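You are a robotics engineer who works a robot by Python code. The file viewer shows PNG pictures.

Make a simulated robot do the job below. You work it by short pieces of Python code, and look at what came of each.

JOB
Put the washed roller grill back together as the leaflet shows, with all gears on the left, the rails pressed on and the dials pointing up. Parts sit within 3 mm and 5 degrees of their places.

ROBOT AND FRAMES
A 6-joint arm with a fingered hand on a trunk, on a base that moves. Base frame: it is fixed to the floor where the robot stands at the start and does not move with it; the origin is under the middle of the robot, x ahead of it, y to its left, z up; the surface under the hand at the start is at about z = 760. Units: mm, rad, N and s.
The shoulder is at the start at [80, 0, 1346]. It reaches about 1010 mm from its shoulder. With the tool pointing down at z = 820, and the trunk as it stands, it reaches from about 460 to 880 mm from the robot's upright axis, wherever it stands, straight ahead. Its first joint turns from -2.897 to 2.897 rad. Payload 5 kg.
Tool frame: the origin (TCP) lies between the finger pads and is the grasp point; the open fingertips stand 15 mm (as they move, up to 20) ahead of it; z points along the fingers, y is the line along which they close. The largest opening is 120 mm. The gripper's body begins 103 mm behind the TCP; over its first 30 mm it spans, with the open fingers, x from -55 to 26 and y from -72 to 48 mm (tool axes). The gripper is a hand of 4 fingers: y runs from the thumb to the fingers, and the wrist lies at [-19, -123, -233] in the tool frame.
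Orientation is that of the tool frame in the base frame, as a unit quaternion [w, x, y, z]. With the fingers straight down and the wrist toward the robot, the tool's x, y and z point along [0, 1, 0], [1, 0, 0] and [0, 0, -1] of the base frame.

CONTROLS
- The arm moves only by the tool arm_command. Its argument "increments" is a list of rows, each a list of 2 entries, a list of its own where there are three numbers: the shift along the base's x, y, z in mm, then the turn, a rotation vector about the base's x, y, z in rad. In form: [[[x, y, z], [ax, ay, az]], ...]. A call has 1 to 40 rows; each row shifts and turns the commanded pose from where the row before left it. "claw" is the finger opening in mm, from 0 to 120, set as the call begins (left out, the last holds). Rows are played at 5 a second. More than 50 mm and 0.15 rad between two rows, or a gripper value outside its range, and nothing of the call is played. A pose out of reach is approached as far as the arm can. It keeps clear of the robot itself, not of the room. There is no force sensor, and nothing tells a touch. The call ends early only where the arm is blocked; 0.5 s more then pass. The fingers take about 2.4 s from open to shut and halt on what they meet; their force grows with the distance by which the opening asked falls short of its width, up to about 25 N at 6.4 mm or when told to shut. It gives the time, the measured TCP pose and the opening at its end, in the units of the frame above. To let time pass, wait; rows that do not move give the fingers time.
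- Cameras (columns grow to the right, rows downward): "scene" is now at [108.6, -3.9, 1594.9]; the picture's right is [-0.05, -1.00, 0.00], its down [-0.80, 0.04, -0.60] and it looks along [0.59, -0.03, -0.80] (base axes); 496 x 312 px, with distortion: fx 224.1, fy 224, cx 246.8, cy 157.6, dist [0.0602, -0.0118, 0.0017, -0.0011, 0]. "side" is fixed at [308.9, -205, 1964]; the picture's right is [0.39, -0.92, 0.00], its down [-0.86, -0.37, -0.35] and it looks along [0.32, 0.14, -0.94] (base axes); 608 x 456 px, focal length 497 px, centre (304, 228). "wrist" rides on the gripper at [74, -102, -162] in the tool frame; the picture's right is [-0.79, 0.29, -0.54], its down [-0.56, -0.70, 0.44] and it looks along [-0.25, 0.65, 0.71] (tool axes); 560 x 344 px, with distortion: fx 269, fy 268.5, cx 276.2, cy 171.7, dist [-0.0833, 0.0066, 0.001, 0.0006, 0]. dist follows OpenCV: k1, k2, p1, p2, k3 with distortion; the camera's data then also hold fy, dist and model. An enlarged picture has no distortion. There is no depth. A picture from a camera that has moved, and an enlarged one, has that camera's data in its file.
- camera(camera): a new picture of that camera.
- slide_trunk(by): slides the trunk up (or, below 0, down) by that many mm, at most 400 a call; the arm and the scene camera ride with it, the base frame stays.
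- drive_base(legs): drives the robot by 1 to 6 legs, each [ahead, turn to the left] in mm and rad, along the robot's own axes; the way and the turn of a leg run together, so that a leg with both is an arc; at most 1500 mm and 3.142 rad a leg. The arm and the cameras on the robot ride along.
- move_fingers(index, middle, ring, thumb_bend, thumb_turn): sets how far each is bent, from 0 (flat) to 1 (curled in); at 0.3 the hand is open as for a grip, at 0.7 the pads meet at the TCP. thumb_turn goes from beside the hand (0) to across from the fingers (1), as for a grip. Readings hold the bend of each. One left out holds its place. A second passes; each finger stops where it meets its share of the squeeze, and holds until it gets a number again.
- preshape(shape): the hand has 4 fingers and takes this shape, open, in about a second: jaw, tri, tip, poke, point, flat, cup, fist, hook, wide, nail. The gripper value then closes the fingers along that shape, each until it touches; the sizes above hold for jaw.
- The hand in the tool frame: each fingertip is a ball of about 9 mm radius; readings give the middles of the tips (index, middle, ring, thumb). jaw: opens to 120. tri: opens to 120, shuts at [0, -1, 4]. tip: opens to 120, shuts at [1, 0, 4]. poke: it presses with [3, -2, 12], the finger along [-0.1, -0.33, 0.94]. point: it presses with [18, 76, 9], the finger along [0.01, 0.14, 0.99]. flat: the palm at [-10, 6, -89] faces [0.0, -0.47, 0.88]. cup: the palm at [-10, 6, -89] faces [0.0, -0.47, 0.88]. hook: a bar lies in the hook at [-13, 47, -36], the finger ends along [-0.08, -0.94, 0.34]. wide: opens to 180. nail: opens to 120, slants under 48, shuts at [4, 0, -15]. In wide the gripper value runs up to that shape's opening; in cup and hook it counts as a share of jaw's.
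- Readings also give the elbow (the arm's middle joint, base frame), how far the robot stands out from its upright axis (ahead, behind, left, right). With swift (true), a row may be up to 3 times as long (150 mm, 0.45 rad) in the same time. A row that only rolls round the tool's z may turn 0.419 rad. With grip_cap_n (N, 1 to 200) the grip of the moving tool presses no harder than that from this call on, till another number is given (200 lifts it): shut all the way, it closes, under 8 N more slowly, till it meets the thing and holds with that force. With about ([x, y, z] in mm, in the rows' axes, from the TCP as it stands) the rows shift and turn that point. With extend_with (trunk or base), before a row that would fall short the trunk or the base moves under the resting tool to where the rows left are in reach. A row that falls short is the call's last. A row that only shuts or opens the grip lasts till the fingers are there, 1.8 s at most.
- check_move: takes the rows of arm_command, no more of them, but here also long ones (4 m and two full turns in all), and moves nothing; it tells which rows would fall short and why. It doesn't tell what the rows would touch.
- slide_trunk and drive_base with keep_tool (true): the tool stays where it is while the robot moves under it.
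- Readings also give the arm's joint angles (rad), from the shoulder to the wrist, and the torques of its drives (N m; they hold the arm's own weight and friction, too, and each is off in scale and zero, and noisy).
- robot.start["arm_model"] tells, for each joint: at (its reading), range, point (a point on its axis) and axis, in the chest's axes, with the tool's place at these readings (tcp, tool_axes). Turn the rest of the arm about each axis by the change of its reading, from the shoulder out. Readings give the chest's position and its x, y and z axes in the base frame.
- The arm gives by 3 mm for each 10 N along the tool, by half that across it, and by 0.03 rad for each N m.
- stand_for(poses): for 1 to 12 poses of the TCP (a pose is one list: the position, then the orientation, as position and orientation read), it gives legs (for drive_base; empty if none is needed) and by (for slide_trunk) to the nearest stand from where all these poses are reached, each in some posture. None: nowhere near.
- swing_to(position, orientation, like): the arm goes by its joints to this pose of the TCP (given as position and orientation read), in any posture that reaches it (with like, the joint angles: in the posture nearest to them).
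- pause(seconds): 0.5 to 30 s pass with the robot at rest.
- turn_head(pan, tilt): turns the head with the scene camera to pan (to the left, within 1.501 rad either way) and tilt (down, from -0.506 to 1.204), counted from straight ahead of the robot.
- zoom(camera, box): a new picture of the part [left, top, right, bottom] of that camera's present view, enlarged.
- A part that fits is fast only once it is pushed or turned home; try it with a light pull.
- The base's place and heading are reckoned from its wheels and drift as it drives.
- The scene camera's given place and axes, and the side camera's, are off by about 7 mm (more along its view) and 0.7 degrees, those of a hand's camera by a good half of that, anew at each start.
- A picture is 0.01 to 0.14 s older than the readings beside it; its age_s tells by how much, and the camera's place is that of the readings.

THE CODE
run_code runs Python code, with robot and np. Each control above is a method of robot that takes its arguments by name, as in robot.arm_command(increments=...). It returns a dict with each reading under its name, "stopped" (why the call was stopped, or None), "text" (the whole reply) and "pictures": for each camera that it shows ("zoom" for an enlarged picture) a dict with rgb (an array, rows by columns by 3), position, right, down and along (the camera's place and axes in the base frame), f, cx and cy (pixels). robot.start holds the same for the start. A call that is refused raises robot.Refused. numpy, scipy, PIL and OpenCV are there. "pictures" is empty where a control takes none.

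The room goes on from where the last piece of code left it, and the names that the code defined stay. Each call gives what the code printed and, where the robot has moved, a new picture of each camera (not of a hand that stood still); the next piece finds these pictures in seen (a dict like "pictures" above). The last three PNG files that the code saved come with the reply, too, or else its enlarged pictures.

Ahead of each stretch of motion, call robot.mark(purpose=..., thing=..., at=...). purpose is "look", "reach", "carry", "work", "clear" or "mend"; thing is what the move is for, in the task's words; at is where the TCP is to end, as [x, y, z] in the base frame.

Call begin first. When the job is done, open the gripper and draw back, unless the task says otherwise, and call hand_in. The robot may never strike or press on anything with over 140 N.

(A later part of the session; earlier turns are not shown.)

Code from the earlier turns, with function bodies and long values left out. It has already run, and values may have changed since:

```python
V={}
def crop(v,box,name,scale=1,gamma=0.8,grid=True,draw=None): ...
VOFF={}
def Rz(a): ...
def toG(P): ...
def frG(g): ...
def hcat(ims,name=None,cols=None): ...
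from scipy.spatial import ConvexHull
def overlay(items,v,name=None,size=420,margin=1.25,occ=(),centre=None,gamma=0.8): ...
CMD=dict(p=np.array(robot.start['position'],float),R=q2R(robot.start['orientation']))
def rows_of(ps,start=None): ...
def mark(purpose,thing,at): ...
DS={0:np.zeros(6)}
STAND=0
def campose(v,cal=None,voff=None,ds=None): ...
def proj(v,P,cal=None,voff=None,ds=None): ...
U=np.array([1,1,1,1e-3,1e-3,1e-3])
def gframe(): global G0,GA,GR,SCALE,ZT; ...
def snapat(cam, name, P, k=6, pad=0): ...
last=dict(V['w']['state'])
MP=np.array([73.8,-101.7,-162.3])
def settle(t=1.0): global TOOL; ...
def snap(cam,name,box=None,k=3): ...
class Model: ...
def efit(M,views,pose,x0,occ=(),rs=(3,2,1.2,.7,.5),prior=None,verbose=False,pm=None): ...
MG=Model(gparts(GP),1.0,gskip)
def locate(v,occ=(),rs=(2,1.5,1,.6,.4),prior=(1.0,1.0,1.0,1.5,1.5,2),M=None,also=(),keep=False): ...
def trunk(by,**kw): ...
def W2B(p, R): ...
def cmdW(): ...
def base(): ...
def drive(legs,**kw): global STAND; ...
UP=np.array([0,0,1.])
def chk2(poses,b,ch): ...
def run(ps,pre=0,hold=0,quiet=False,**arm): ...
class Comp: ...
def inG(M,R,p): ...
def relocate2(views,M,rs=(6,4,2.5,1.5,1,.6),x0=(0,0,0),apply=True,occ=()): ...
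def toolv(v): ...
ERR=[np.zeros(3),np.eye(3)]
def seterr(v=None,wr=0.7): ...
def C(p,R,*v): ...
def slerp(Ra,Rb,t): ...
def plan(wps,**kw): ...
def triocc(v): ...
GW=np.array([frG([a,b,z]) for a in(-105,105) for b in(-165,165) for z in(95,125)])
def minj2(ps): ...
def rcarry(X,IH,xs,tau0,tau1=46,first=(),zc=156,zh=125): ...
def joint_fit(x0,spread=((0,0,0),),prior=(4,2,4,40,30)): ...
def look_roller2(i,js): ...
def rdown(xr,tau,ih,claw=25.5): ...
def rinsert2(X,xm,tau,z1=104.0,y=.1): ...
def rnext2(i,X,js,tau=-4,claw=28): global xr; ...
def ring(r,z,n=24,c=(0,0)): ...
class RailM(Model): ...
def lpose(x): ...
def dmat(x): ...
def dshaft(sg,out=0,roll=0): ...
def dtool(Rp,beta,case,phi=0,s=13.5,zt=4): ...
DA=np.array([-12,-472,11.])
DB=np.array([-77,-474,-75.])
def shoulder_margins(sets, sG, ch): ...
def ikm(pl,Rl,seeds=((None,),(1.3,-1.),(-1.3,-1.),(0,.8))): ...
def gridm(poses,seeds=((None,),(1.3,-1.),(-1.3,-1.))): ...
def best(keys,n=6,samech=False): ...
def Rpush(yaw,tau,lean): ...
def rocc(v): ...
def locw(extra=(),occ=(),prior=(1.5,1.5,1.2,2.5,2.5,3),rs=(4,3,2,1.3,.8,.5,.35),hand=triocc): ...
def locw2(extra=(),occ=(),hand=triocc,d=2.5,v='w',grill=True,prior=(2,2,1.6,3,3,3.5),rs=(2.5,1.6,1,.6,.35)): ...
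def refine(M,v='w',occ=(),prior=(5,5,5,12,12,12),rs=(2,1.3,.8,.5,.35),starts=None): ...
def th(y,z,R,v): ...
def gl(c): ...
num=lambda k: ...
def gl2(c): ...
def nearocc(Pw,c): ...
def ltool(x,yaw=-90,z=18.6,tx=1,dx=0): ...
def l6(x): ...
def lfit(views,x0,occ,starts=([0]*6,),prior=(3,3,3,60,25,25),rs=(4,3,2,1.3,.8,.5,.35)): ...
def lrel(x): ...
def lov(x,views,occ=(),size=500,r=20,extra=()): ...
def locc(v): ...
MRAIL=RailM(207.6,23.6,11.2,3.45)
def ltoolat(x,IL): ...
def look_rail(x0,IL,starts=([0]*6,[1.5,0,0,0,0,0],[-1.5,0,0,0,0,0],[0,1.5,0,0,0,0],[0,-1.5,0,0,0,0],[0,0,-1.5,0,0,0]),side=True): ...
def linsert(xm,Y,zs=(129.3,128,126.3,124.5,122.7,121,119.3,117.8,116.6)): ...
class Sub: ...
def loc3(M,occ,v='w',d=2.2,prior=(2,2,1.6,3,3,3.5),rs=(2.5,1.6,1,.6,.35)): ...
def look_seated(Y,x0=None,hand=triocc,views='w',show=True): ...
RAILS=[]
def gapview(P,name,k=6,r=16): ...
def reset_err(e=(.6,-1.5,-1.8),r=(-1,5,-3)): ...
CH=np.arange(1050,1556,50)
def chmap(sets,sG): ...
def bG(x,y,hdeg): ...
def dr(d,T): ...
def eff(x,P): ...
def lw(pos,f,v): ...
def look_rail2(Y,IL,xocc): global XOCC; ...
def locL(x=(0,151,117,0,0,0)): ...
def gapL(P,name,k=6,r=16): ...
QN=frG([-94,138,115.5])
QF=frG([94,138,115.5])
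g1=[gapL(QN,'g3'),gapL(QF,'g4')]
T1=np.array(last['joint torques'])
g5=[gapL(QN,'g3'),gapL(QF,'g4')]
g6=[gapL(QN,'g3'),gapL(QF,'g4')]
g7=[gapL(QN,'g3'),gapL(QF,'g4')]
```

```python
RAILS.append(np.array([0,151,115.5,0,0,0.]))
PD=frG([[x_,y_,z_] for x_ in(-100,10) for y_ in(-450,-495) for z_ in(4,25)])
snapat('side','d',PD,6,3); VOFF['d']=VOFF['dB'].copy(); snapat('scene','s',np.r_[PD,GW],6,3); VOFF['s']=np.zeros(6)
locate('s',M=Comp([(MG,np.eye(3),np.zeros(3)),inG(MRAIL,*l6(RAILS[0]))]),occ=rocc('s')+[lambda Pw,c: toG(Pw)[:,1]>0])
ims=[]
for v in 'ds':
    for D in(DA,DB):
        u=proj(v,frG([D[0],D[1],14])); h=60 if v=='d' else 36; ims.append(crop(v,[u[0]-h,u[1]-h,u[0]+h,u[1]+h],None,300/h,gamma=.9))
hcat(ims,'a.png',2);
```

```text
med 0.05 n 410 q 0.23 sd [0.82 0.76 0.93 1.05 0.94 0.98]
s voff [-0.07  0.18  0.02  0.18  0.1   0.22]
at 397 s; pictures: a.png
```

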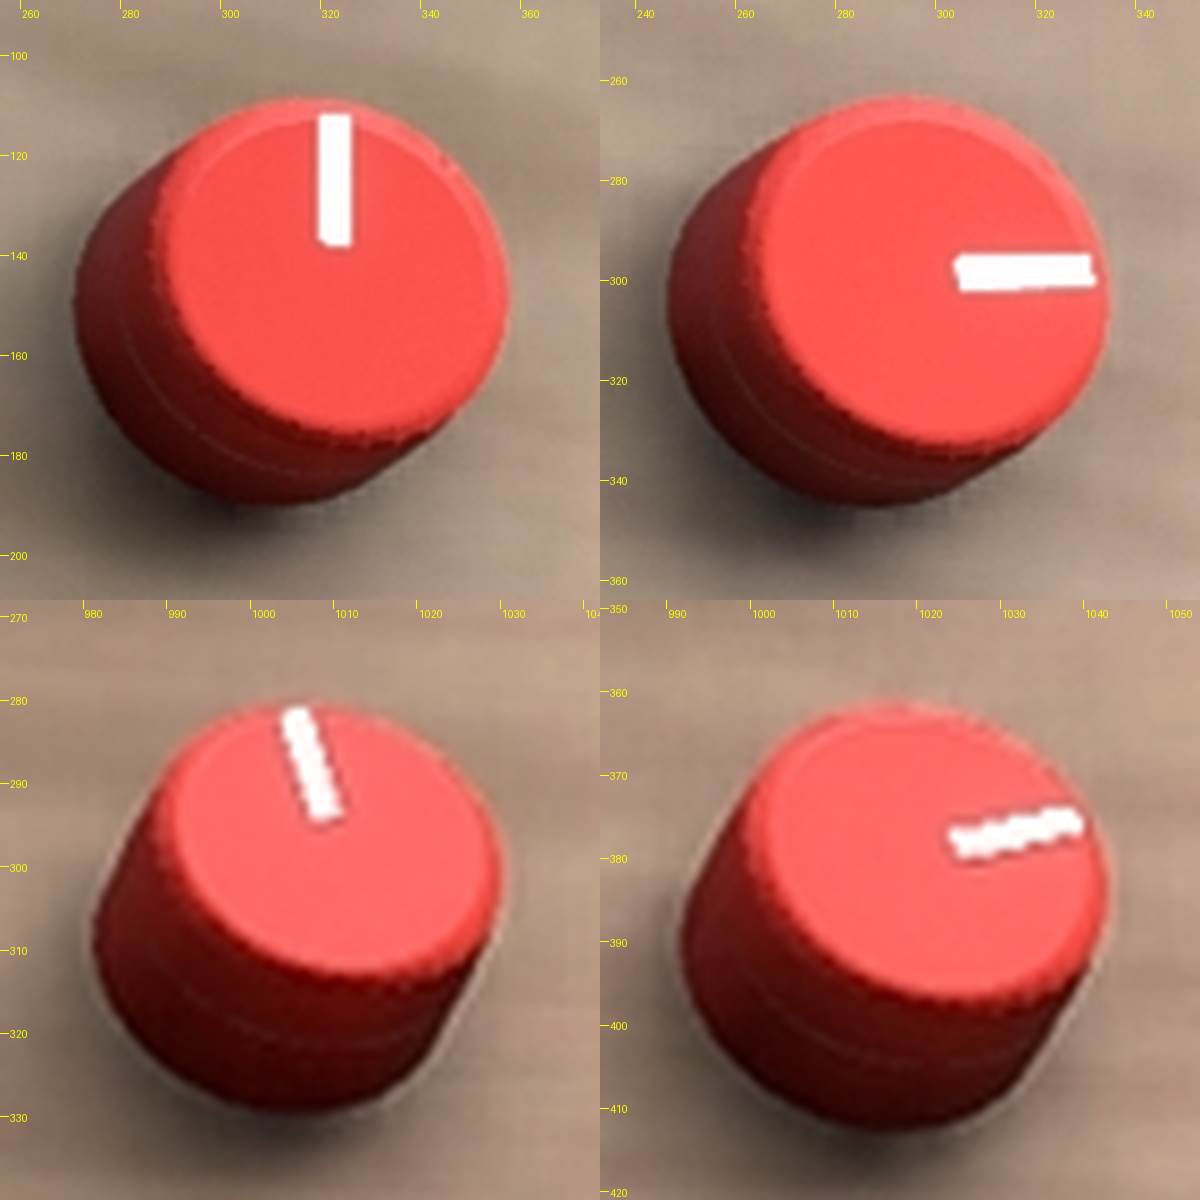

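```python
class DialM:
    def __init__(s,cams,R=15,H=20,c=1.4,r0=2.4,r1=13.6,w=2.5,ph=.4,ptr=True,body=True):
        s.pl=[np.unique(np.round(ConvexHull(np.array(ring(R-.12,.1,48)+ring(R-.12,H-c,48)+ring(R-c-.1,H-.1,48))).equations,6),axis=0)]
        P=[];D=[];T=[]; s.cams=np.array(cams)
        if body:
            a=np.arange(120)*2*np.pi/120
            for i,cm in enumerate(cams):
                for r,z in((R,0),(R,H-c)):
                    Q=np.c_[r*np.cos(a),r*np.sin(a),a*0+z]; rad=np.c_[np.cos(a),np.sin(a),a*0]; e=cm-Q; side=(e*rad).sum(1)
                    k=(side>0) if z==0 else (side<0)&(side+e[:,2]>0)
                    P+=list(Q[k]); D+=list(np.c_[-np.sin(a),np.cos(a),a*0][k]); T+=[i]*k.sum()
                Q=np.c_[(R-c)*np.cos(a),(R-c)*np.sin(a),a*0+H]; e=cm-Q; k=((e*rad).sum(1)+e[:,2]<0)&(e[:,2]>0)
                P+=list(Q[k]); D+=list(np.c_[-np.sin(a),np.cos(a),a*0][k]); T+=[i]*k.sum()
                f=np.arctan2(cm[1],cm[0]); d=np.hypot(cm[0],cm[1])
                if d>R+1:
                    for sg in(1,-1):
                        t=f+sg*np.arccos(R/d); zs=np.arange(.5,H-c,.6); P+=[[R*np.cos(t),R*np.sin(t),z] for z in zs]; D+=[[0,0,1]]*len(zs); T+=[i]*len(zs)
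        if ptr:
            for sg in(1,-1):
                xs=np.arange(r0+.5,r1-.4,.35); P+=[[x,sg*w/2,H+ph] for x in xs]; D+=[[1,0,0]]*len(xs); T+=[-1]*len(xs)
            for x in(r0,r1): P+=[[x,y,H+ph] for y in(-.7,-.35,0,.35,.7)]; D+=[[0,1,0]]*5; T+=[-1]*5
        s.P=np.array(P,float); s.D=np.array(D,float); s.T=np.array(T)
    def hidden(s,P,c):
        h=Model.hidden(s,P,c)
        if P is s.P: h|=(s.T>=0)&(s.T!=np.linalg.norm(s.cams-c,axis=1).argmin())
        return h
DD=dict()
def dmodel(views,R,p,**kw): return DialM([(campose(v)[1]-p)@R for v in views],**{**DD,**kw})
def dfitmat(views,x0,rs=(3,2,1.3,.8,.5,.35),occ=(),**kw):
    x=np.array(x0,float)
    for r in(rs[:3],rs[3:]): M=dmodel(views,*dmat(x),**kw); x=efit(M,views,dmat,x,rs=r,occ=occ)
    return x
for Rr,H in((15,20),(15,19),(15,21),(14.5,20),(14,20),(14.5,19),(14,19),(14,21)):
    o=[]
    for D in(DA,DB): x=dfitmat(['d'],D,R=Rr,H=H); o+=[x.round(2),round(efit.q,2)]
    print(Rr,H,o)
```

```text
Traceback (most recent call last):
  File "code258", line 35, in <module>
    for D in(DA,DB): x=dfitmat(['d'],D,R=Rr,H=H); o+=[x.round(2),round(efit.q,2)]
                       ~~~~~~~^^^^^^^^^^^^^^^^^^
  File "code258", line 31, in dfitmat
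    for r in(rs[:3],rs[3:]): M=dmodel(views,*dmat(x),**kw); x=efit(M,views,dmat,x,rs=r,occ=occ)
                               ~~~~~~^^^^^^^^^^^^^^^^^^^^^
TypeError: dmodel() got multiple values for argument 'R'
at 397 s; pictures: none, as the robot has not moved
```

```python
def dmodel(views,Rm,pm,**kw): return DialM([(campose(v)[1]-pm)@Rm for v in views],**{**DD,**kw})
for Rr,H in((15,20),(15,19),(15,21),(14.5,20),(14,20),(14.5,19),(14,19),(14,21)):
    o=[]
    for D in(DA,DB): x=dfitmat(['d'],D,R=Rr,H=H); o+=[x.round(2),round(efit.q,2)]
    print(Rr,H,o)
ims=[]
for v in 'ds':
    for D in(DA,DB): x=dfitmat([v],D); print(v,x); ims.append(overlay([(dmodel([v],*dmat(x)),*dmat(x))],v,size=500,margin=1.2))
hcat(ims,'a.png',2);
```

```text
15 20 [array([ -11.49, -471.39,   10.47]), np.float64(0.38), array([ -76.83, -473.45,  -72.05]), np.float64(0.35)]
15 19 [array([ -11.57, -471.64,    9.95]), np.float64(0.42), array([ -76.86, -473.46,  -71.13]), np.float64(0.32)]
15 21 [array([ -11.45, -471.52,   12.86]), np.float64(0.24), array([ -76.83, -473.44,  -73.17]), np.float64(0.35)]
14.5 20 [array([ -12.09, -471.43,   10.09]), np.float64(0.41), array([ -76.81, -472.88,  -73.08]), np.float64(0.37)]
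14 20 [array([ -12.69, -471.5 ,    9.87]), np.float64(0.35), array([ -76.84, -472.34,  -73.77]), np.float64(0.3)]
14.5 19 [array([ -12.02, -471.59,    9.1 ]), np.float64(0.4), array([ -76.93, -472.86,  -71.61]), np.float64(0.23)]
14 19 [array([ -12.68, -471.72,    9.27]), np.float64(0.36), array([ -76.72, -472.29,  -73.47]), np.float64(0.28)]
14 21 [array([ -12.82, -471.24,   10.13]), np.float64(0.3), array([ -77.  , -472.25,  -74.16]), np.float64(0.33)]
d [ -11.49 -471.39   10.47]
d [ -76.83 -473.45  -72.05]
s [ -12.79 -471.6     9.13]
s [ -77.23 -473.63  -73.8 ]
at 397 s; pictures: a.png
```

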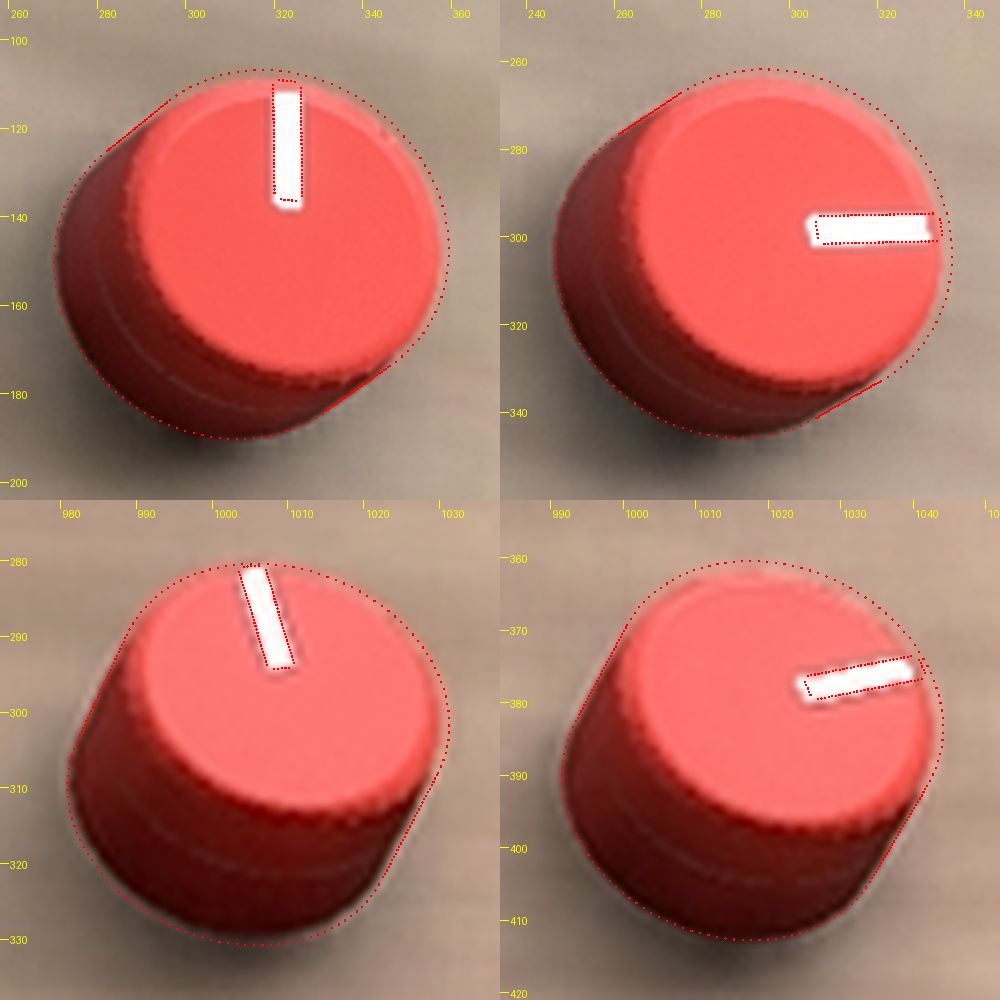

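```python
res=[]
for Rr in(14,14.25,14.5):
  for H in(19,19.5,20,20.5):
    for c in(1,1.5):
        q=0;xs=[]
        for D in([-12,-471.4,10],[-76.9,-473.2,-73]): x=dfitmat(['d'],D,rs=(1.3,1,.8,.6,.5,.35),R=Rr,H=H,c=c,r0=2,r1=13); q+=efit.q; xs.append(x.round(2))
        res.append((round(q/2,2),Rr,H,c,xs))
res.sort(key=lambda r:-r[0])
for r in res[:5]: print(r)
_,Rr,H,c,(DA,DB)=res[0]; DD=dict(R=Rr,H=H,c=c,r0=2,r1=13)
S3={}
for beta in(14,):
    for nm,D in(('A',DA),('B',DB)):
        for phi in(0,-12):
            a,Ra=dtool(dmat(D),beta,2,phi); S3[f'{nm}{phi}']=[(a,Ra),(a+35*UP,Ra)]
    for nm,sg in(('sL',1),('sR',-1)):
        for phi in(0,-12): S3[f'{nm}{phi}']=[dtool(dshaft(sg,o),beta,2,phi) for o in(-5,35)]
print(CH)
for sx in(-530,-560,-600):
    for sy in range(-450,-701,-50): print(sx,sy,'  '.join(f'{k} {v}' for k,v in chmap(S3,(sx,sy)).items()))
```

```text
(np.float64(0.38), 14.25, 20, 1.5, [array([ -12.46, -471.48,   10.01]), array([ -76.74, -472.63,  -73.84])])
(np.float64(0.38), 14.5, 19.5, 1.5, [array([ -12.05, -471.53,    9.75]), array([ -76.77, -472.89,  -72.69])])
(np.float64(0.38), 14.5, 20, 1, [array([ -11.92, -471.26,    9.2 ]), array([ -76.88, -472.88,  -72.68])])
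(np.float64(0.37), 14.25, 19.5, 1.5, [array([ -12.4 , -471.57,    9.64]), array([ -76.72, -472.62,  -73.52])])
(np.float64(0.36), 14.25, 19, 1.5, [array([ -12.22, -471.74,    9.83]), array([ -76.71, -472.59,  -72.97])])
[1050 1100 1150 1200 1250 1300 1350 1400 1450 1500 1550]
-530 -450 A0 .......1...  A-12 .......1...  B0 ...02221122  B-12 ...12111111  sL0 54443344...  sL-12 44333343...  sR0 00......01.  sR-12 0.......0..
-530 -500 A0 .......1...  A-12 ......011..  B0 ...12211111  B-12 ...12111111  sL0 65555551...  sL-12 5554454....  sR0 2100000012.  sR-12 100...0011.
-530 -550 A0 .......1...  A-12 ......022..  B0 ...12111111  B-12 ..011110001  sL0 7666651....  sL-12 666664.....  sR0 3211111122.  sR-12 211111112..
-530 -600 A0 ......02...  A-12 .....0122..  B0 ..012111111  B-12 ..022110011  sL0 88764......  sL-12 87763......  sR0 433222233..  sR-12 322222233..
-530 -650 A0 ......12...  A-12 .....0132..  B0 ..022211111  B-12 ..022111111  sL0 7642.......  sL-12 7641.......  sR0 544333341..  sR-12 44333334...
-530 -700 A0 .....012...  A-12 ....01231..  B0 ..022221112  B-12 ..022211111  sL0 31.........  sL-12 31.........  sR0 65544552...  sR-12 55444450...
-560 -450 A0 ......0....  A-12 ......00...  B0 ...12322223  B-12 ..012222222  sL0 55444444...  sL-12 54433442...  sR0 10......0..  sR-12 1......01..
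-560 -500 A0 ......0....  A-12 ......12...  B0 ...12222222  B-12 ..012211112  sL0 6655554....  sL-12 6555553....  sR0 2110000112.  sR-12 110000011..
-560 -550 A0 ......1....  A-12 .....012...  B0 ..013222222  B-12 ..022211112  sL0 776664.....  sL-12 766663.....  sR0 3221111221.  sR-12 221111122..
-560 -600 A0 ......1....  A-12 .....012...  B0 ..023222222  B-12 ..022211112  sL0 88753......  sL-12 87752......  sR0 433222333..  sR-12 332222231..
-560 -650 A0 .....02....  A-12 ....0122...  B0 ..123222222  B-12 ..122221122  sL0 6530.......  sL-12 653........  sR0 54443444...  sR-12 44333343...
-560 -700 A0 ....012....  A-12 ....1231...  B0 ..123322223  B-12 ..123222222  sL0 2..........  sL-12 2..........  sR0 65555551...  sR-12 5554454....
-600 -450 A0 ...........  A-12 .....0.....  B0 ..012333334  B-12 ..023332233  sL0 55444452...  sL-12 54444450...  sR0 210000001..  sR-12 100...0012.
-600 -500 A0 ...........  A-12 .....1.....  B0 ..013333333  B-12 ..123322223  sL0 6665563....  sL-12 6555552....  sR0 321111112..  sR-12 211111111..
-600 -550 A0 .....1.....  A-12 ....011....  B0 ..023333333  B-12 ..123322223  sL0 777752.....  sL-12 776651.....  sR0 432222223..  sR-12 322212220..
-600 -600 A0 .....1.....  A-12 ....011....  B0 ..123333333  B-12 ..123322223  sL0 87641......  sL-12 87640......  sR0 443333342..  sR-12 43333334...
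-600 -650 A0 ....00.....  A-12 ...0121....  B0 ..124333333  B-12 ..133332233  sL0 542........  sL-12 542........  sR0 55444443...  sR-12 54444441...
-600 -700 A0 ...01......  A-12 ...012.....  B0 .0134333334  B-12 .0134333333  sL0 ...........  sL-12 0..........  sR0 6655554....  sR-12 6555552....
at 397 s; pictures: none, as the robot has not moved
```

```python
BETA=17; SG=14.0
def dway(D,sg,phi=0):
    a,Ra=dtool(dmat(D),BETA,2,phi,SG); h,Rh=dtool(dshaft(sg,32),BETA,2,phi,SG); W=[(a,Ra),(a+22*UP,Ra)]
    g=toG(a); W+=[(frG([g[0]-35,g[1]+25,70]),slerp(Ra,Rh,.2)),(frG([-150,-330,85]),slerp(Ra,Rh,.62)),(frG([-170,(sg*105-330)/2 if sg<0 else -100,70]),slerp(Ra,Rh,.9)),(h+GR@[-8,-25,12],Rh),(h,Rh),dtool(dshaft(sg,-6),BETA,2,phi,SG)]
    return W
for yb,c in((-640,1300),(-640,1320),(-660,1300),(-660,1280),(-620,1310)):
    b5=bG(-601,yb,90); print(yb,c)
    for D,sg in((DA,1),(DB,-1)):
        W=dway(D,sg); P=[W2B(*w) for w in W]; B=Rz(b5[2]); m,q=ikm(np.array([B.T@(p-[b5[0],b5[1],c]) for p,R in P]),np.array([B.T@R for p,R in P]),seeds=((None,),(1.3,-1.))); print('  ',m.round(2),chk2(P,b5,c)[:200])
        if(yb,c)==(-640,1300): print(q.round(2))
```

```text
-640 1300
   [-1.   -0.08  0.07  0.21  0.28  0.64  0.4   0.25] would fall short: row 1, 2 (row 1: the arm is stretched; short by 22.0 mm and 0.035 rad; another posture of the arm reaches the last pose; with extend_with the robot looks for a place from which the r
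[[ 1.6   1.05  0.    0.26  0.57 -1.71 -1.71]
 [ 1.6   1.07  0.    0.27  0.58 -1.74 -1.69]
 [ 1.57  0.59  0.    1.35  0.67 -1.94 -1.47]
 [ 1.26  0.01  0.    2.15  0.46 -1.4  -1.47]
 [ 0.61  0.08  0.    1.77 -0.37 -0.69 -0.91]
 [ 0.41  0.5   0.    0.99 -1.24 -0.51 -0.06]
 [ 0.4   0.61  0.    0.75 -1.46 -0.49  0.19]
 [ 0.46  0.69  0.    0.6  -1.61 -0.43  0.34]]
   [0.37 0.38 0.24 0.03 0.05 0.2  0.26 0.32] every row is in reach
[[ 1.64  0.17  0.    1.81  0.45 -1.43 -0.19]
 [ 1.64  0.18  0.    1.85  0.44 -1.48 -0.17]
 [ 1.53  0.04  0.    2.1   0.35 -1.39 -0.4 ]
 [ 1.07 -0.17  0.    2.18 -0.01 -0.9  -0.75]
 [ 0.75 -0.15  0.    1.97 -0.38 -0.57 -0.84]
 [ 0.63 -0.    0.    1.68 -0.67 -0.44 -0.7 ]
 [ 0.61  0.06  0.    1.58 -0.77 -0.42 -0.6 ]
 [ 0.68  0.12  0.    1.51 -0.65 -0.36 -0.72]]
-640 1320
   [-1.   -1.    0.11  0.18  0.27  0.55  0.27  0.03] would fall short: row 1, 2 (row 1: the arm is stretched; short by 37.0 mm and 0.052 rad; another posture of the arm reaches the last pose; with extend_with the robot looks for a place from which the r
   [0.35 0.37 0.22 0.02 0.05 0.2  0.26 0.32] every row is in reach
-660 1300
   [-1.   -0.06  0.09  0.22  0.32  0.52  0.22 -0.14] would fall short: row 1, 2 (row 1: the arm is stretched; short by 21.0 mm and 0.035 rad; another posture of the arm reaches the last pose; with extend_with the robot looks for a place from which the r
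   [0.37 0.38 0.24 0.06 0.09 0.24 0.3  0.36] every row is in reach
-660 1280
   [-0.14  0.15  0.05  0.25  0.33  0.61  0.36  0.2 ] would fall short: row 1 (row 1: the arm is stretched; short by 7.0 mm and 0.017 rad; another posture of the arm reaches the last pose; with extend_with the robot looks for a place from which the rows 
   [0.38 0.4  0.26 0.08 0.1  0.24 0.3  0.35] every row is in reach
-620 1310
   [-1.   -1.    0.07  0.18  0.24  0.64  0.49  0.36] would fall short: row 1, 2 (row 1: the arm is stretched; short by 33.0 mm and 0.035 rad; another posture of the arm reaches the last pose; with extend_with the robot looks for a place from which the r
   [0.37 0.38 0.23 0.   0.01 0.16 0.22 0.28] every row is in reach
at 397 s; pictures: scene, wrist, side
```

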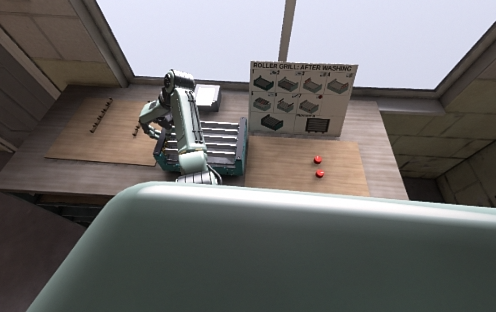

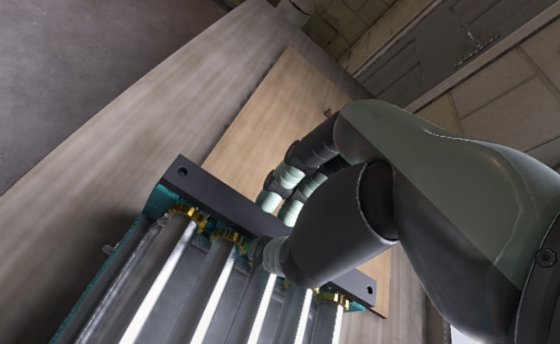

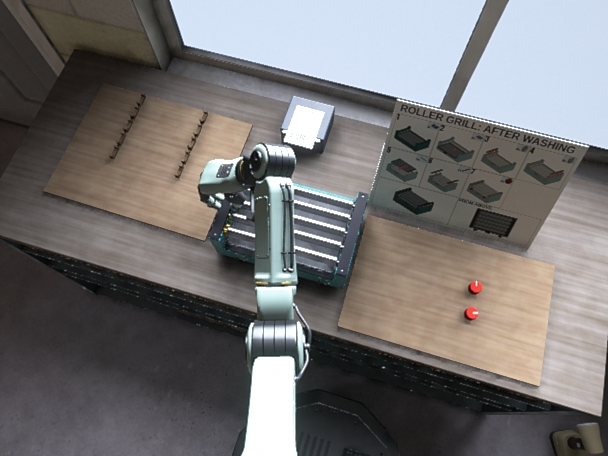

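```python
WA=dway(DA,1); WB=dway(DB,-1); PP=[W2B(*w) for w in WA+WB]; res=[]
for hd in(90,65,40,15):
  for yb in(-600,-630,-660,-690):
    b5=bG(-601,yb,hd); B=Rz(b5[2]); cs=np.arange(1230,1421,15)
    m,q=ikm(np.array([B.T@(p-[b5[0],b5[1],c]) for c in cs for p,R in PP]),np.array([B.T@R for c in cs for p,R in PP]),seeds=((None,),(1.3,-1.))); m=m.reshape(len(cs),-1)
    key=m[:,[0,1,6,7,8,9,14,15]].min(1); j=key.argmax(); res.append((round(key[j],2),hd,yb,cs[j],m[j].round(2).tolist()))
res.sort(key=lambda r:-r[0])
for r in res[:8]: print(r)
print([r for r in res if r[1]==90][:3])
```

```text
(np.float64(0.13), 65, -630, np.int64(1335), [0.15, 0.15, 0.09, 0.09, 0.22, 0.57, 0.3, 0.13, 0.27, 0.28, 0.12, -0.07, -0.01, 0.15, 0.22, 0.27])
(np.float64(0.12), 65, -600, np.int64(1335), [0.12, 0.13, 0.06, 0.07, 0.16, 0.58, 0.52, 0.41, 0.28, 0.29, 0.12, -0.11, -0.07, 0.09, 0.15, 0.21])
(np.float64(0.09), 90, -660, np.int64(1260), [0.13, 0.09, 0.01, 0.27, 0.34, 0.69, 0.47, 0.34, 0.4, 0.42, 0.29, 0.1, 0.11, 0.24, 0.3, 0.36])
(np.float64(0.09), 40, -600, np.int64(1350), [0.15, 0.09, 0.07, 0.0, 0.17, 0.59, 0.35, 0.22, 0.2, 0.21, 0.04, -0.15, -0.07, 0.1, 0.17, 0.22])
(np.float64(0.08), 90, -690, np.int64(1245), [0.15, 0.08, 0.02, 0.32, 0.41, 0.57, 0.3, 0.1, 0.41, 0.42, 0.32, 0.16, 0.18, 0.31, 0.37, 0.42])
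(np.float64(0.07), 90, -630, np.int64(1260), [0.12, 0.07, -0.02, 0.25, 0.28, 0.65, 0.65, 0.55, 0.4, 0.42, 0.29, 0.06, 0.05, 0.18, 0.24, 0.3])
(np.float64(0.06), 90, -600, np.int64(1260), [0.08, 0.06, -0.05, 0.24, 0.23, 0.57, 0.65, 0.7, 0.41, 0.39, 0.29, 0.03, 0.0, 0.13, 0.18, 0.24])
(np.float64(0.05), 65, -660, np.int64(1290), [0.1, 0.05, 0.03, 0.17, 0.3, 0.6, 0.35, 0.2, 0.29, 0.31, 0.18, 0.01, 0.06, 0.21, 0.27, 0.32])
[(np.float64(0.09), 90, -660, np.int64(1260), [0.13, 0.09, 0.01, 0.27, 0.34, 0.69, 0.47, 0.34, 0.4, 0.42, 0.29, 0.1, 0.11, 0.24, 0.3, 0.36]), (np.float64(0.08), 90, -690, np.int64(1245), [0.15, 0.08, 0.02, 0.32, 0.41, 0.57, 0.3, 0.1, 0.41, 0.42, 0.32, 0.16, 0.18, 0.31, 0.37, 0.42]), (np.float64(0.07), 90, -630, np.int64(1260), [0.12, 0.07, -0.02, 0.25, 0.28, 0.65, 0.65, 0.55, 0.4, 0.42, 0.29, 0.06, 0.05, 0.18, 0.24, 0.3])]
at 397 s; pictures: none, as the robot has not moved
```

```python
b5=bG(-598,-660,90); B=Rz(b5[2]); cs=np.arange(1240,1341,10)
for beta,phi in((17,0),(14,0),(11,0),(17,-10),(14,-5)):
    a,Ra=dtool(dmat(DA),beta,2,phi,14); P=[W2B(a+z*UP,Ra) for z in(0,25)]
    m,q=ikm(np.array([B.T@(p-[b5[0],b5[1],c]) for c in cs for p,R in P]),np.array([B.T@R for c in cs for p,R in P]),seeds=((None,),)); m=m.reshape(len(cs),-1).min(1)
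    h,Rh=dtool(dshaft(1,0),beta,2,phi,14); print(beta,phi,dict(zip(cs.tolist(),m.round(2).tolist())),'cam',toG(h+Rh@MP).round(0))
```

```text
17 0 {1240: 0.02, 1250: 0.04, 1260: 0.07, 1270: 0.1, 1280: 0.03, 1290: -1.0, 1300: -1.0, 1310: -1.0, 1320: -1.0, 1330: -1.0, 1340: -1.0} cam [-300.    3.    6.]
14 0 {1240: 0.01, 1250: 0.03, 1260: 0.05, 1270: 0.08, 1280: 0.1, 1290: 0.13, 1300: 0.14, 1310: 0.05, 1320: -1.0, 1330: -1.0, 1340: -1.0} cam [-298.    3.   -4.]
11 0 {1240: 0.0, 1250: 0.03, 1260: 0.05, 1270: 0.07, 1280: 0.09, 1290: 0.12, 1300: 0.14, 1310: 0.17, 1320: 0.2, 1330: 0.14, 1340: 0.03} cam [-296.    3.  -13.]
17 -10 {1240: 0.04, 1250: 0.07, 1260: 0.09, 1270: 0.11, 1280: 0.13, 1290: 0.16, 1300: 0.19, 1310: 0.17, 1320: 0.09, 1330: -0.06, 1340: -1.0} cam [-300.    9.  -12.]
14 -5 {1240: 0.02, 1250: 0.05, 1260: 0.07, 1270: 0.09, 1280: 0.11, 1290: 0.14, 1300: 0.16, 1310: 0.19, 1320: 0.15, 1330: 0.06, 1340: -0.18} cam [-298.    6.  -12.]
at 397 s; pictures: none, as the robot has not moved
```

```python
p0,R0=cmdW(); mark('clear','rail',frG([-18,151,168]))
run([W2B(p0+z*UP,R0) for z in(-2,-2.5,-2,2,10,22,33,37)],claw=40,grip_cap_n=15)
a,Ra=dtool(dmat(DA),14,2,0,14); mark('reach','dial',a)
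r=drive([[-402,0]]); print(r['stopped'],toG(np.r_[base()[:2],0]),np.degrees(base()[2]-GA))
settle(.8); snap('wrist','w',None,3); snapat('scene','s',np.r_[GW,PD],6,5)
Mw=Comp([(MG,np.eye(3),np.zeros(3)),inG(MRAIL,*l6(RAILS[0])),inG(MRAIL,*l6(RAILS[1]))])
xb=relocate2(['w'],Mw,occ=[triocc]+rocc('w'),apply=False); xa=relocate2(['s'],Mw,occ=rocc('s'),apply=False); print(xa,xb)
for P in(frG([-12,-471,0]),frG([-115,105,0])): print(eff(xa,P),eff(xb,P))
```

```text
t 398.8 stop None pos [669.6 147.3 932.6] G [-13.58 150.07 168.25] err [ 5.05 -2.44  0.45] [ 5.54 -6.88 -3.73] w 39.3 chest [129.7, -316.4, 1341.1]
[130.0, -314.1, 1.667] -> [163.7, -704.6, 1.671]
t 401.5 stop None pos [ 703.9 -238.2  932.6] G [ -20.11 -236.89  168.25] err [7.51 0.42 0.45] [ 5.56 -6.87 -5.74] w 39.3 chest [166.6, -701.6, 1341.0]
None [-606.47 -643.75 -764.35] 89.68995000975359
med 0.052 n 621 q 0.32 sd [0.12 0.1  0.77]
med 0.06 n 1098 q 0.31 sd [0.2  0.09 1.  ]
[ 3.92 -2.92 -3.3 ] [ 3.19 -1.9  -0.81]
[ 2.03 -3.27  0.  ] [ 2.59 -2.22  0.  ]
[ 3.93 -2.93  0.  ] [ 3.06 -2.13  0.  ]
at 402 s; pictures: scene, wrist, side, 2480_zoom.png, 2481_zoom.png, 2482_zoom.png
```

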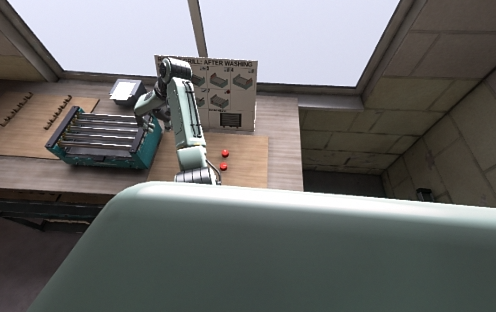

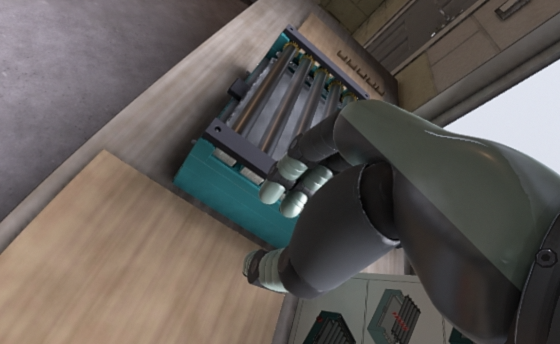

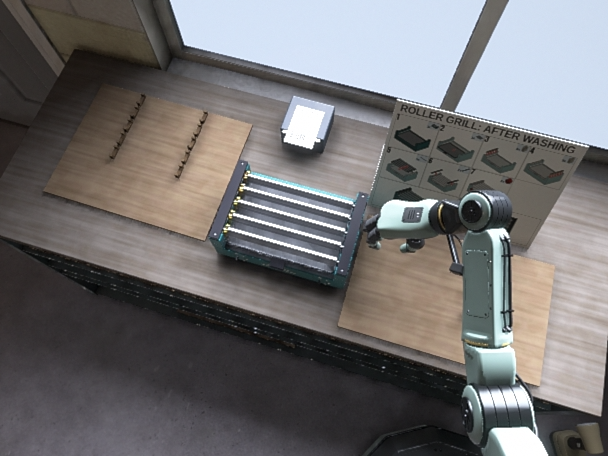

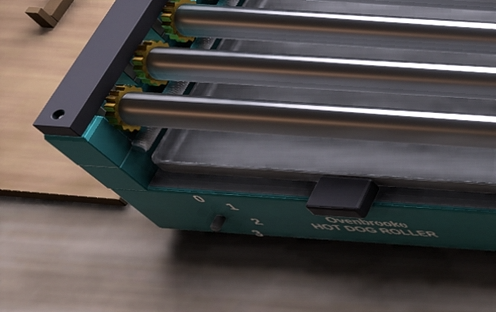

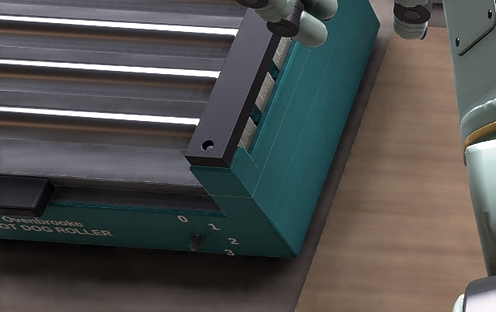

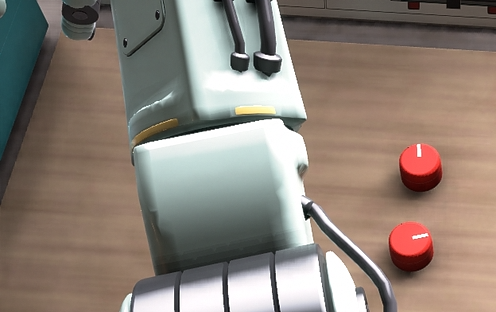

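```python
x=(xa+xb)/2; Q=Rz(x[2]*1e-3); d_=DS[STAND]; DS[STAND]=np.r_[Q@d_[:3]+[x[0],x[1],0],0,0,d_[5]+x[2]*1e-3]; print(DS[STAND]/U)
seterr('w'); ERR[0]=ERR[0]+GR@[0,0,-1]
a,Ra=dtool(dmat(DA),14,2,0,14); h=a+26*UP; DZ=56
ps=plan([C(frG([-16,-330,128]),slerp(cmdW()[1],Ra,.35)),C(h+DZ*UP,Ra)],v=38); print(np.array([toG(p) for p,R in ps]).round(0).astype(int).tolist())
t=robot.check_move(increments=rows_of(ps))['text'].split('\n')[0]; print(t)
t2=robot.check_move(increments=rows_of([W2B(*C(h+DZ*UP,Ra)),W2B(*C(a+(DZ-2)*UP,Ra))]))['text'].split('\n')[0]; print(t2)
if t.startswith('every') and t2.startswith('every'):
    run(ps); trunk(-DZ); settle(.8); print(last['fingertips'],last['joint angles'])
    snapat('wrist','w',np.r_[PD,frG([[0,-165,0],[-100,-165,0],[-100,-165,120]])],5,8); crop('w',None,'a.png',1,gamma=.7)
```

```text
[ 0.96 -1.99  0.    0.    0.   -1.25]
err G [ 7.17 -0.87  0.54] [ 4.12 -8.11 -5.55]
8 rows, least margin 0.1 at 6
[[-27, -253, 161], [-25, -285, 147], [-24, -317, 134], [-23, -351, 125], [-22, -386, 118], [-20, -420, 113], [-19, -455, 107], [-19, -468, 104]]
every row is in reach
every row is in reach
t 403.6 stop None pos [ 734.6 -467.9  871. ] G [ -13.79 -468.55  106.65] err [5.03 0.37 2.31] [  5.31  -8.49 -10.61] w 39.3 chest [166.0, -702.9, 1340.5]
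t 404.8 stop None pos [ 735.2 -469.1  815. ] G [ -13.32 -469.81   50.65] err [ 5.63 -0.83  2.31] [  5.31  -8.49 -10.61] w 39.3 chest [165.2, -703.5, 1286.9]
[[10.9, 28.8, 4.8], [-11.3, 29.2, 3.9], [-32.8, -9.8, -64.6], [0.4, -29.5, 4.2]] [1.59, 0.908, 0.0, 0.693, 0.625, -1.901, -1.566]
at 405 s; pictures: scene, wrist, side, a.png
```

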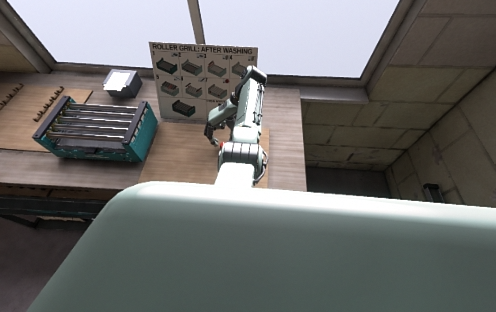

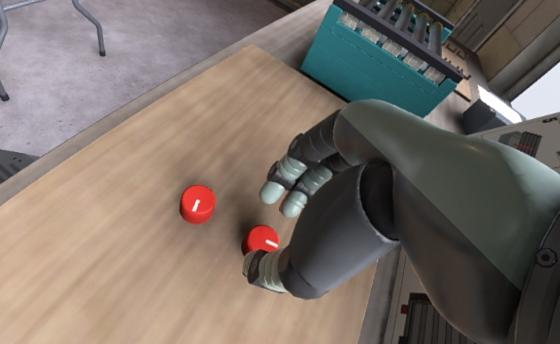

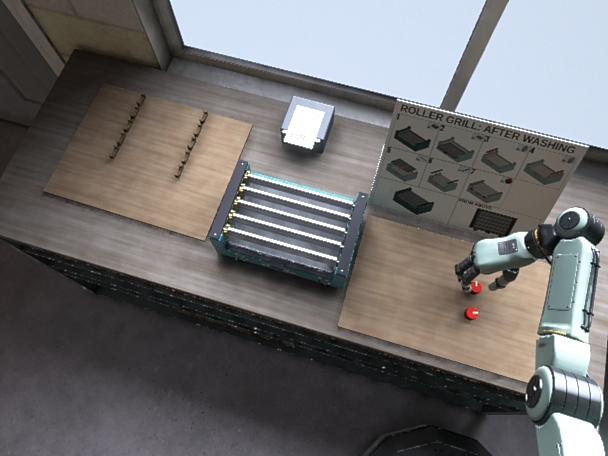

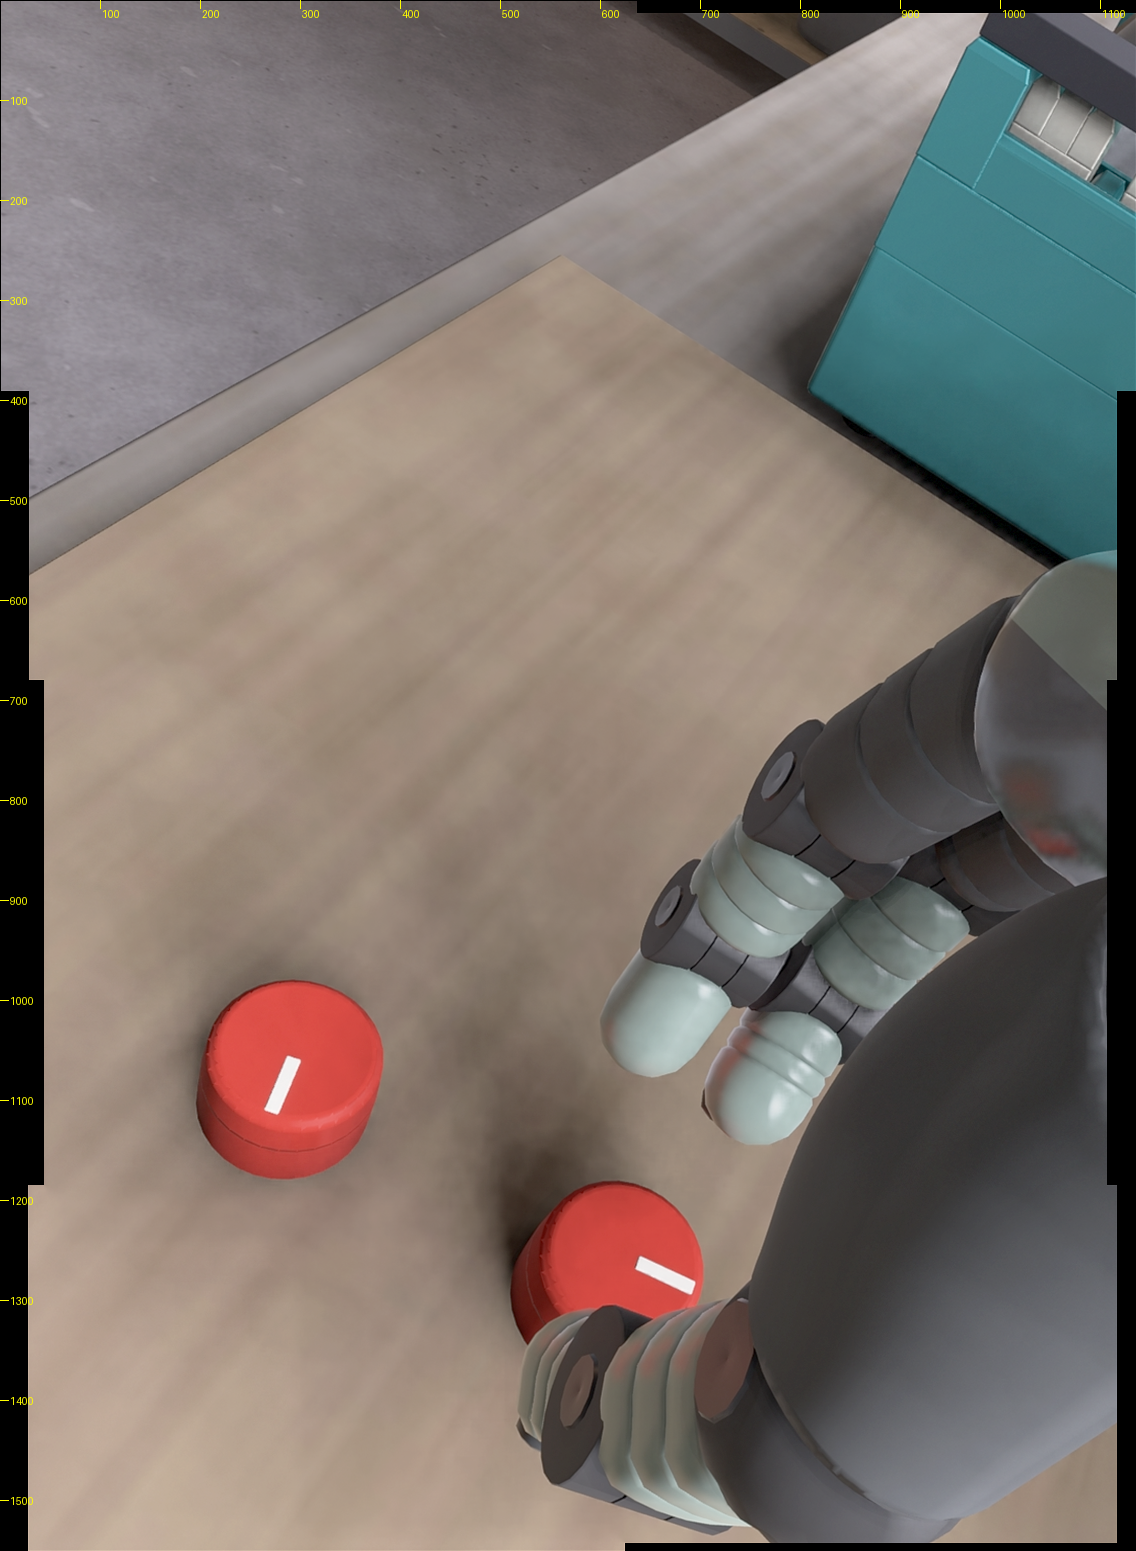

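```python
import inspect
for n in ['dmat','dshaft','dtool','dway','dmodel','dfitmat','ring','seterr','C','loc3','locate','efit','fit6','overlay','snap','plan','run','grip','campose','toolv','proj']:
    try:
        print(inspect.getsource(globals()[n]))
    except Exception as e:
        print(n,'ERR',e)
print(DD,DA,DB,ERR,VOFF.keys())
```

```text
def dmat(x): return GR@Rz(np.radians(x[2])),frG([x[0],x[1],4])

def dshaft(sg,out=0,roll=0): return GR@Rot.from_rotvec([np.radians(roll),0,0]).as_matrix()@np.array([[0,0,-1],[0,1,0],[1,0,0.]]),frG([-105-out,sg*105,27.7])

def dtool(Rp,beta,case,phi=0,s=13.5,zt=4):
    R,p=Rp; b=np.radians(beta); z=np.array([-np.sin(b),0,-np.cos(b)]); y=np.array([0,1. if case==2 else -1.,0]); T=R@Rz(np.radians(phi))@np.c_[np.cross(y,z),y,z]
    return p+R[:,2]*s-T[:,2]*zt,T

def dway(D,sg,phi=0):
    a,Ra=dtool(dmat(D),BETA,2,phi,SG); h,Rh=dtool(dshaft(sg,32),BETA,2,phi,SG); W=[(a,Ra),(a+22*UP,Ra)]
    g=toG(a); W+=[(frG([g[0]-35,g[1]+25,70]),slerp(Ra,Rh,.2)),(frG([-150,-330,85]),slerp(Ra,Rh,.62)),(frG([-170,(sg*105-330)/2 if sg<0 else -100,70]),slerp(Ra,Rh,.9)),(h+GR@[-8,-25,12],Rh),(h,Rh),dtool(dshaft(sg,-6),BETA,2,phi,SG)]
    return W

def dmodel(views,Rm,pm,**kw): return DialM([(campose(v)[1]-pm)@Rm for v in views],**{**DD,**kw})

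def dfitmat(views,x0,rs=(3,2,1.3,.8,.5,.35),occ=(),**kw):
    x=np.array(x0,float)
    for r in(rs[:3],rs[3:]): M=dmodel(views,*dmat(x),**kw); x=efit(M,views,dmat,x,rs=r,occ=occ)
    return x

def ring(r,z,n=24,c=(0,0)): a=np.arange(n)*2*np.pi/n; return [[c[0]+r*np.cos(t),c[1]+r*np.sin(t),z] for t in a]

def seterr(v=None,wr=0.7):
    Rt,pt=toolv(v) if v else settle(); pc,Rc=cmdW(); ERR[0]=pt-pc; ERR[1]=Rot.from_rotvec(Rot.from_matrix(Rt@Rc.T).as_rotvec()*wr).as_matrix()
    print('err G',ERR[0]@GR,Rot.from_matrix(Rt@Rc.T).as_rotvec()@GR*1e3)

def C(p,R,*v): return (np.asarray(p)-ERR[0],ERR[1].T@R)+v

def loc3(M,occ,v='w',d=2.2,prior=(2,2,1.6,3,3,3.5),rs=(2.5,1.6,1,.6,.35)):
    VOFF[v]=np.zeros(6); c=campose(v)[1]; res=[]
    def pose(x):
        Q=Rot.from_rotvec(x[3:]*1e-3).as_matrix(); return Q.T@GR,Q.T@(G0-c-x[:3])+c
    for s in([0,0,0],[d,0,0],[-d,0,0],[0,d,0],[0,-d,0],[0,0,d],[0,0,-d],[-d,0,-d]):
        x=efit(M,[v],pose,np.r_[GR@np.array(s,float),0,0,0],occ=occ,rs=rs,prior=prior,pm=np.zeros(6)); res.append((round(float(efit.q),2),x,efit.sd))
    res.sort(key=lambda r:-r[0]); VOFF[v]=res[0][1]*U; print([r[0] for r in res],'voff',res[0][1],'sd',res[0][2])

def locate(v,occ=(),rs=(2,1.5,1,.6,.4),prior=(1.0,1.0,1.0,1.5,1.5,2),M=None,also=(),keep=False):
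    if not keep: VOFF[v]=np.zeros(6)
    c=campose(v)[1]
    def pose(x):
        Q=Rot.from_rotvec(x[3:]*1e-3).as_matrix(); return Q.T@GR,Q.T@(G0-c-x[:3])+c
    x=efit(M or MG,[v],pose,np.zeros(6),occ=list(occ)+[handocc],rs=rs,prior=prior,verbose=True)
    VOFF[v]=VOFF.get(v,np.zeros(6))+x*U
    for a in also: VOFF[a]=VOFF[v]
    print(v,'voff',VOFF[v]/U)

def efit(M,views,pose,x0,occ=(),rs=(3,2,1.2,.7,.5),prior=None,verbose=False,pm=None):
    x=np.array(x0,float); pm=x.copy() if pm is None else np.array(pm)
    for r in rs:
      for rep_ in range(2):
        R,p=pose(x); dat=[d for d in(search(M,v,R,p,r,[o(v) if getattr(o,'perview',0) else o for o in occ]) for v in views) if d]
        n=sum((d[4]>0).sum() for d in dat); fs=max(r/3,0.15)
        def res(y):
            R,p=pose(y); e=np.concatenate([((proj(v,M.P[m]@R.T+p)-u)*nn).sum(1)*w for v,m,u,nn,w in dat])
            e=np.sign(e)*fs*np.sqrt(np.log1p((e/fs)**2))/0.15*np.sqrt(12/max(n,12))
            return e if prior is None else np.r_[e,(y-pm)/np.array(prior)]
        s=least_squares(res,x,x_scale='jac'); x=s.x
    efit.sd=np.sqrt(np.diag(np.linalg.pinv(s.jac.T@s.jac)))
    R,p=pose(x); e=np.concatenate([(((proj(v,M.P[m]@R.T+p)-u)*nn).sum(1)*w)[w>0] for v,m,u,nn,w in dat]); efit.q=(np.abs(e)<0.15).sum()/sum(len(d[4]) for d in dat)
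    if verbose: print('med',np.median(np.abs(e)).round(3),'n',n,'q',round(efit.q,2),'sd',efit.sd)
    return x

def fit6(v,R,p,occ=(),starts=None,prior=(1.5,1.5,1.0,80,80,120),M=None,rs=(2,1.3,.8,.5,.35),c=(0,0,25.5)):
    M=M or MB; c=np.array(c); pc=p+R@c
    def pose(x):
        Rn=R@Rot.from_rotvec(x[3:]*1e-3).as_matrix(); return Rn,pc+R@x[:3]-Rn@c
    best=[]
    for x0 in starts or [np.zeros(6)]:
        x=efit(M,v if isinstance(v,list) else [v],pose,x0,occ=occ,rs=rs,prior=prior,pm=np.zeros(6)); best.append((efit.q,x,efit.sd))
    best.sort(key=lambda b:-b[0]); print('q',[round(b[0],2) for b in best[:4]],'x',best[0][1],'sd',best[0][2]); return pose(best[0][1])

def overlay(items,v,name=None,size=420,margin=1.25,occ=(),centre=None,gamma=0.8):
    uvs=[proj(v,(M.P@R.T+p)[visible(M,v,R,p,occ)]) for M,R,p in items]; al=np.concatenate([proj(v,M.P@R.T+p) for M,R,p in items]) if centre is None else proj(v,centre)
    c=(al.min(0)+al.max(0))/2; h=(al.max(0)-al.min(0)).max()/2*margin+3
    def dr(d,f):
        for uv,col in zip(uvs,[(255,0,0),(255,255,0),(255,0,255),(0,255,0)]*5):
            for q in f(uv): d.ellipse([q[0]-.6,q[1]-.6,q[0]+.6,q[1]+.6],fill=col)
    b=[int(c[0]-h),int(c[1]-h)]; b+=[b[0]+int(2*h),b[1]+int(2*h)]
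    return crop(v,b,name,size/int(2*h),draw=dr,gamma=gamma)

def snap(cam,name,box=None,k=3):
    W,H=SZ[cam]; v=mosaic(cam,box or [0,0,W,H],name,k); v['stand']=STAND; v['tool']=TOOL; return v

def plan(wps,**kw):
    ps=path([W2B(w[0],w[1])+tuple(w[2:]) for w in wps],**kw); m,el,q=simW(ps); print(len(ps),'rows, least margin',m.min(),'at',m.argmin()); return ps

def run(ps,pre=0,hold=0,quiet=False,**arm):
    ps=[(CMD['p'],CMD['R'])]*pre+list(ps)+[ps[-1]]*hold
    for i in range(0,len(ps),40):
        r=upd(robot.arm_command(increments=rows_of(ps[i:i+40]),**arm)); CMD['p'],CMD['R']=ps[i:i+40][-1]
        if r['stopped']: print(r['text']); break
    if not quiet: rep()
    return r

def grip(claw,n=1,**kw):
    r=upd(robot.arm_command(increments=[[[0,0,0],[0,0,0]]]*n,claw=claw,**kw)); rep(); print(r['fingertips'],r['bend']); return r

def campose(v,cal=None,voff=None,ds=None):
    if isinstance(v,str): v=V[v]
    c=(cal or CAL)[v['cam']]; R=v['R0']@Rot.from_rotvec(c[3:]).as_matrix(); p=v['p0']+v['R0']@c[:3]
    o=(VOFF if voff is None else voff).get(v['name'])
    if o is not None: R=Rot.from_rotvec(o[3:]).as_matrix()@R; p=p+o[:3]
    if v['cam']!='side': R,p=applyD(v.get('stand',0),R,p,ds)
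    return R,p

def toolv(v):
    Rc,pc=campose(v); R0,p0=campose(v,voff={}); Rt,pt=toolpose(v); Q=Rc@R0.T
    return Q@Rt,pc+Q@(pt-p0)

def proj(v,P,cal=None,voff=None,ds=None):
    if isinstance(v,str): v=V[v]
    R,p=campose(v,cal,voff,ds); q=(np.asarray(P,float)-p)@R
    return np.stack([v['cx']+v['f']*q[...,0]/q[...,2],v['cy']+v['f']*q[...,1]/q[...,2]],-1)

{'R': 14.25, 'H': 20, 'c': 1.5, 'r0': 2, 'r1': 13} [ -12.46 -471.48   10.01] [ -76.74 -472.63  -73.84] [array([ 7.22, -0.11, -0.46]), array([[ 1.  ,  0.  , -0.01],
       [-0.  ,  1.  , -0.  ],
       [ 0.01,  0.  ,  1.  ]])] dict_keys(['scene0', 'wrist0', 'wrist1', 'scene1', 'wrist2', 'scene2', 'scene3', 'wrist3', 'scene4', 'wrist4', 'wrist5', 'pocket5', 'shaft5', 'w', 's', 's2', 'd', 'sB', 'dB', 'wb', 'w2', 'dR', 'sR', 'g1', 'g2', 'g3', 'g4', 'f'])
at 405 s; pictures: none, as the robot has not moved
```

```python
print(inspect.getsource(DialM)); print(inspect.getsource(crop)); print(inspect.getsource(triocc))
VOFF['w']=np.zeros(6)
print(V['w'].keys(), toG(campose('w')[1]), toG(toolv('w')[1]))
it=[(dmodel(['w'],*dmat(D)),*dmat(D)) for D in (DA,DB)]
crop('w',[0,0,560,344],'full.png',2.2)
overlay(it,'w','ov.png',size=1100)
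```

```text
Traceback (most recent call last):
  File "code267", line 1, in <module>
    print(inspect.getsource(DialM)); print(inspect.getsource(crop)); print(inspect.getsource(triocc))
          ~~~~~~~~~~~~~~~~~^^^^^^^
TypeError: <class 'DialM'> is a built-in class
at 405 s; pictures: none, as the robot has not moved
```

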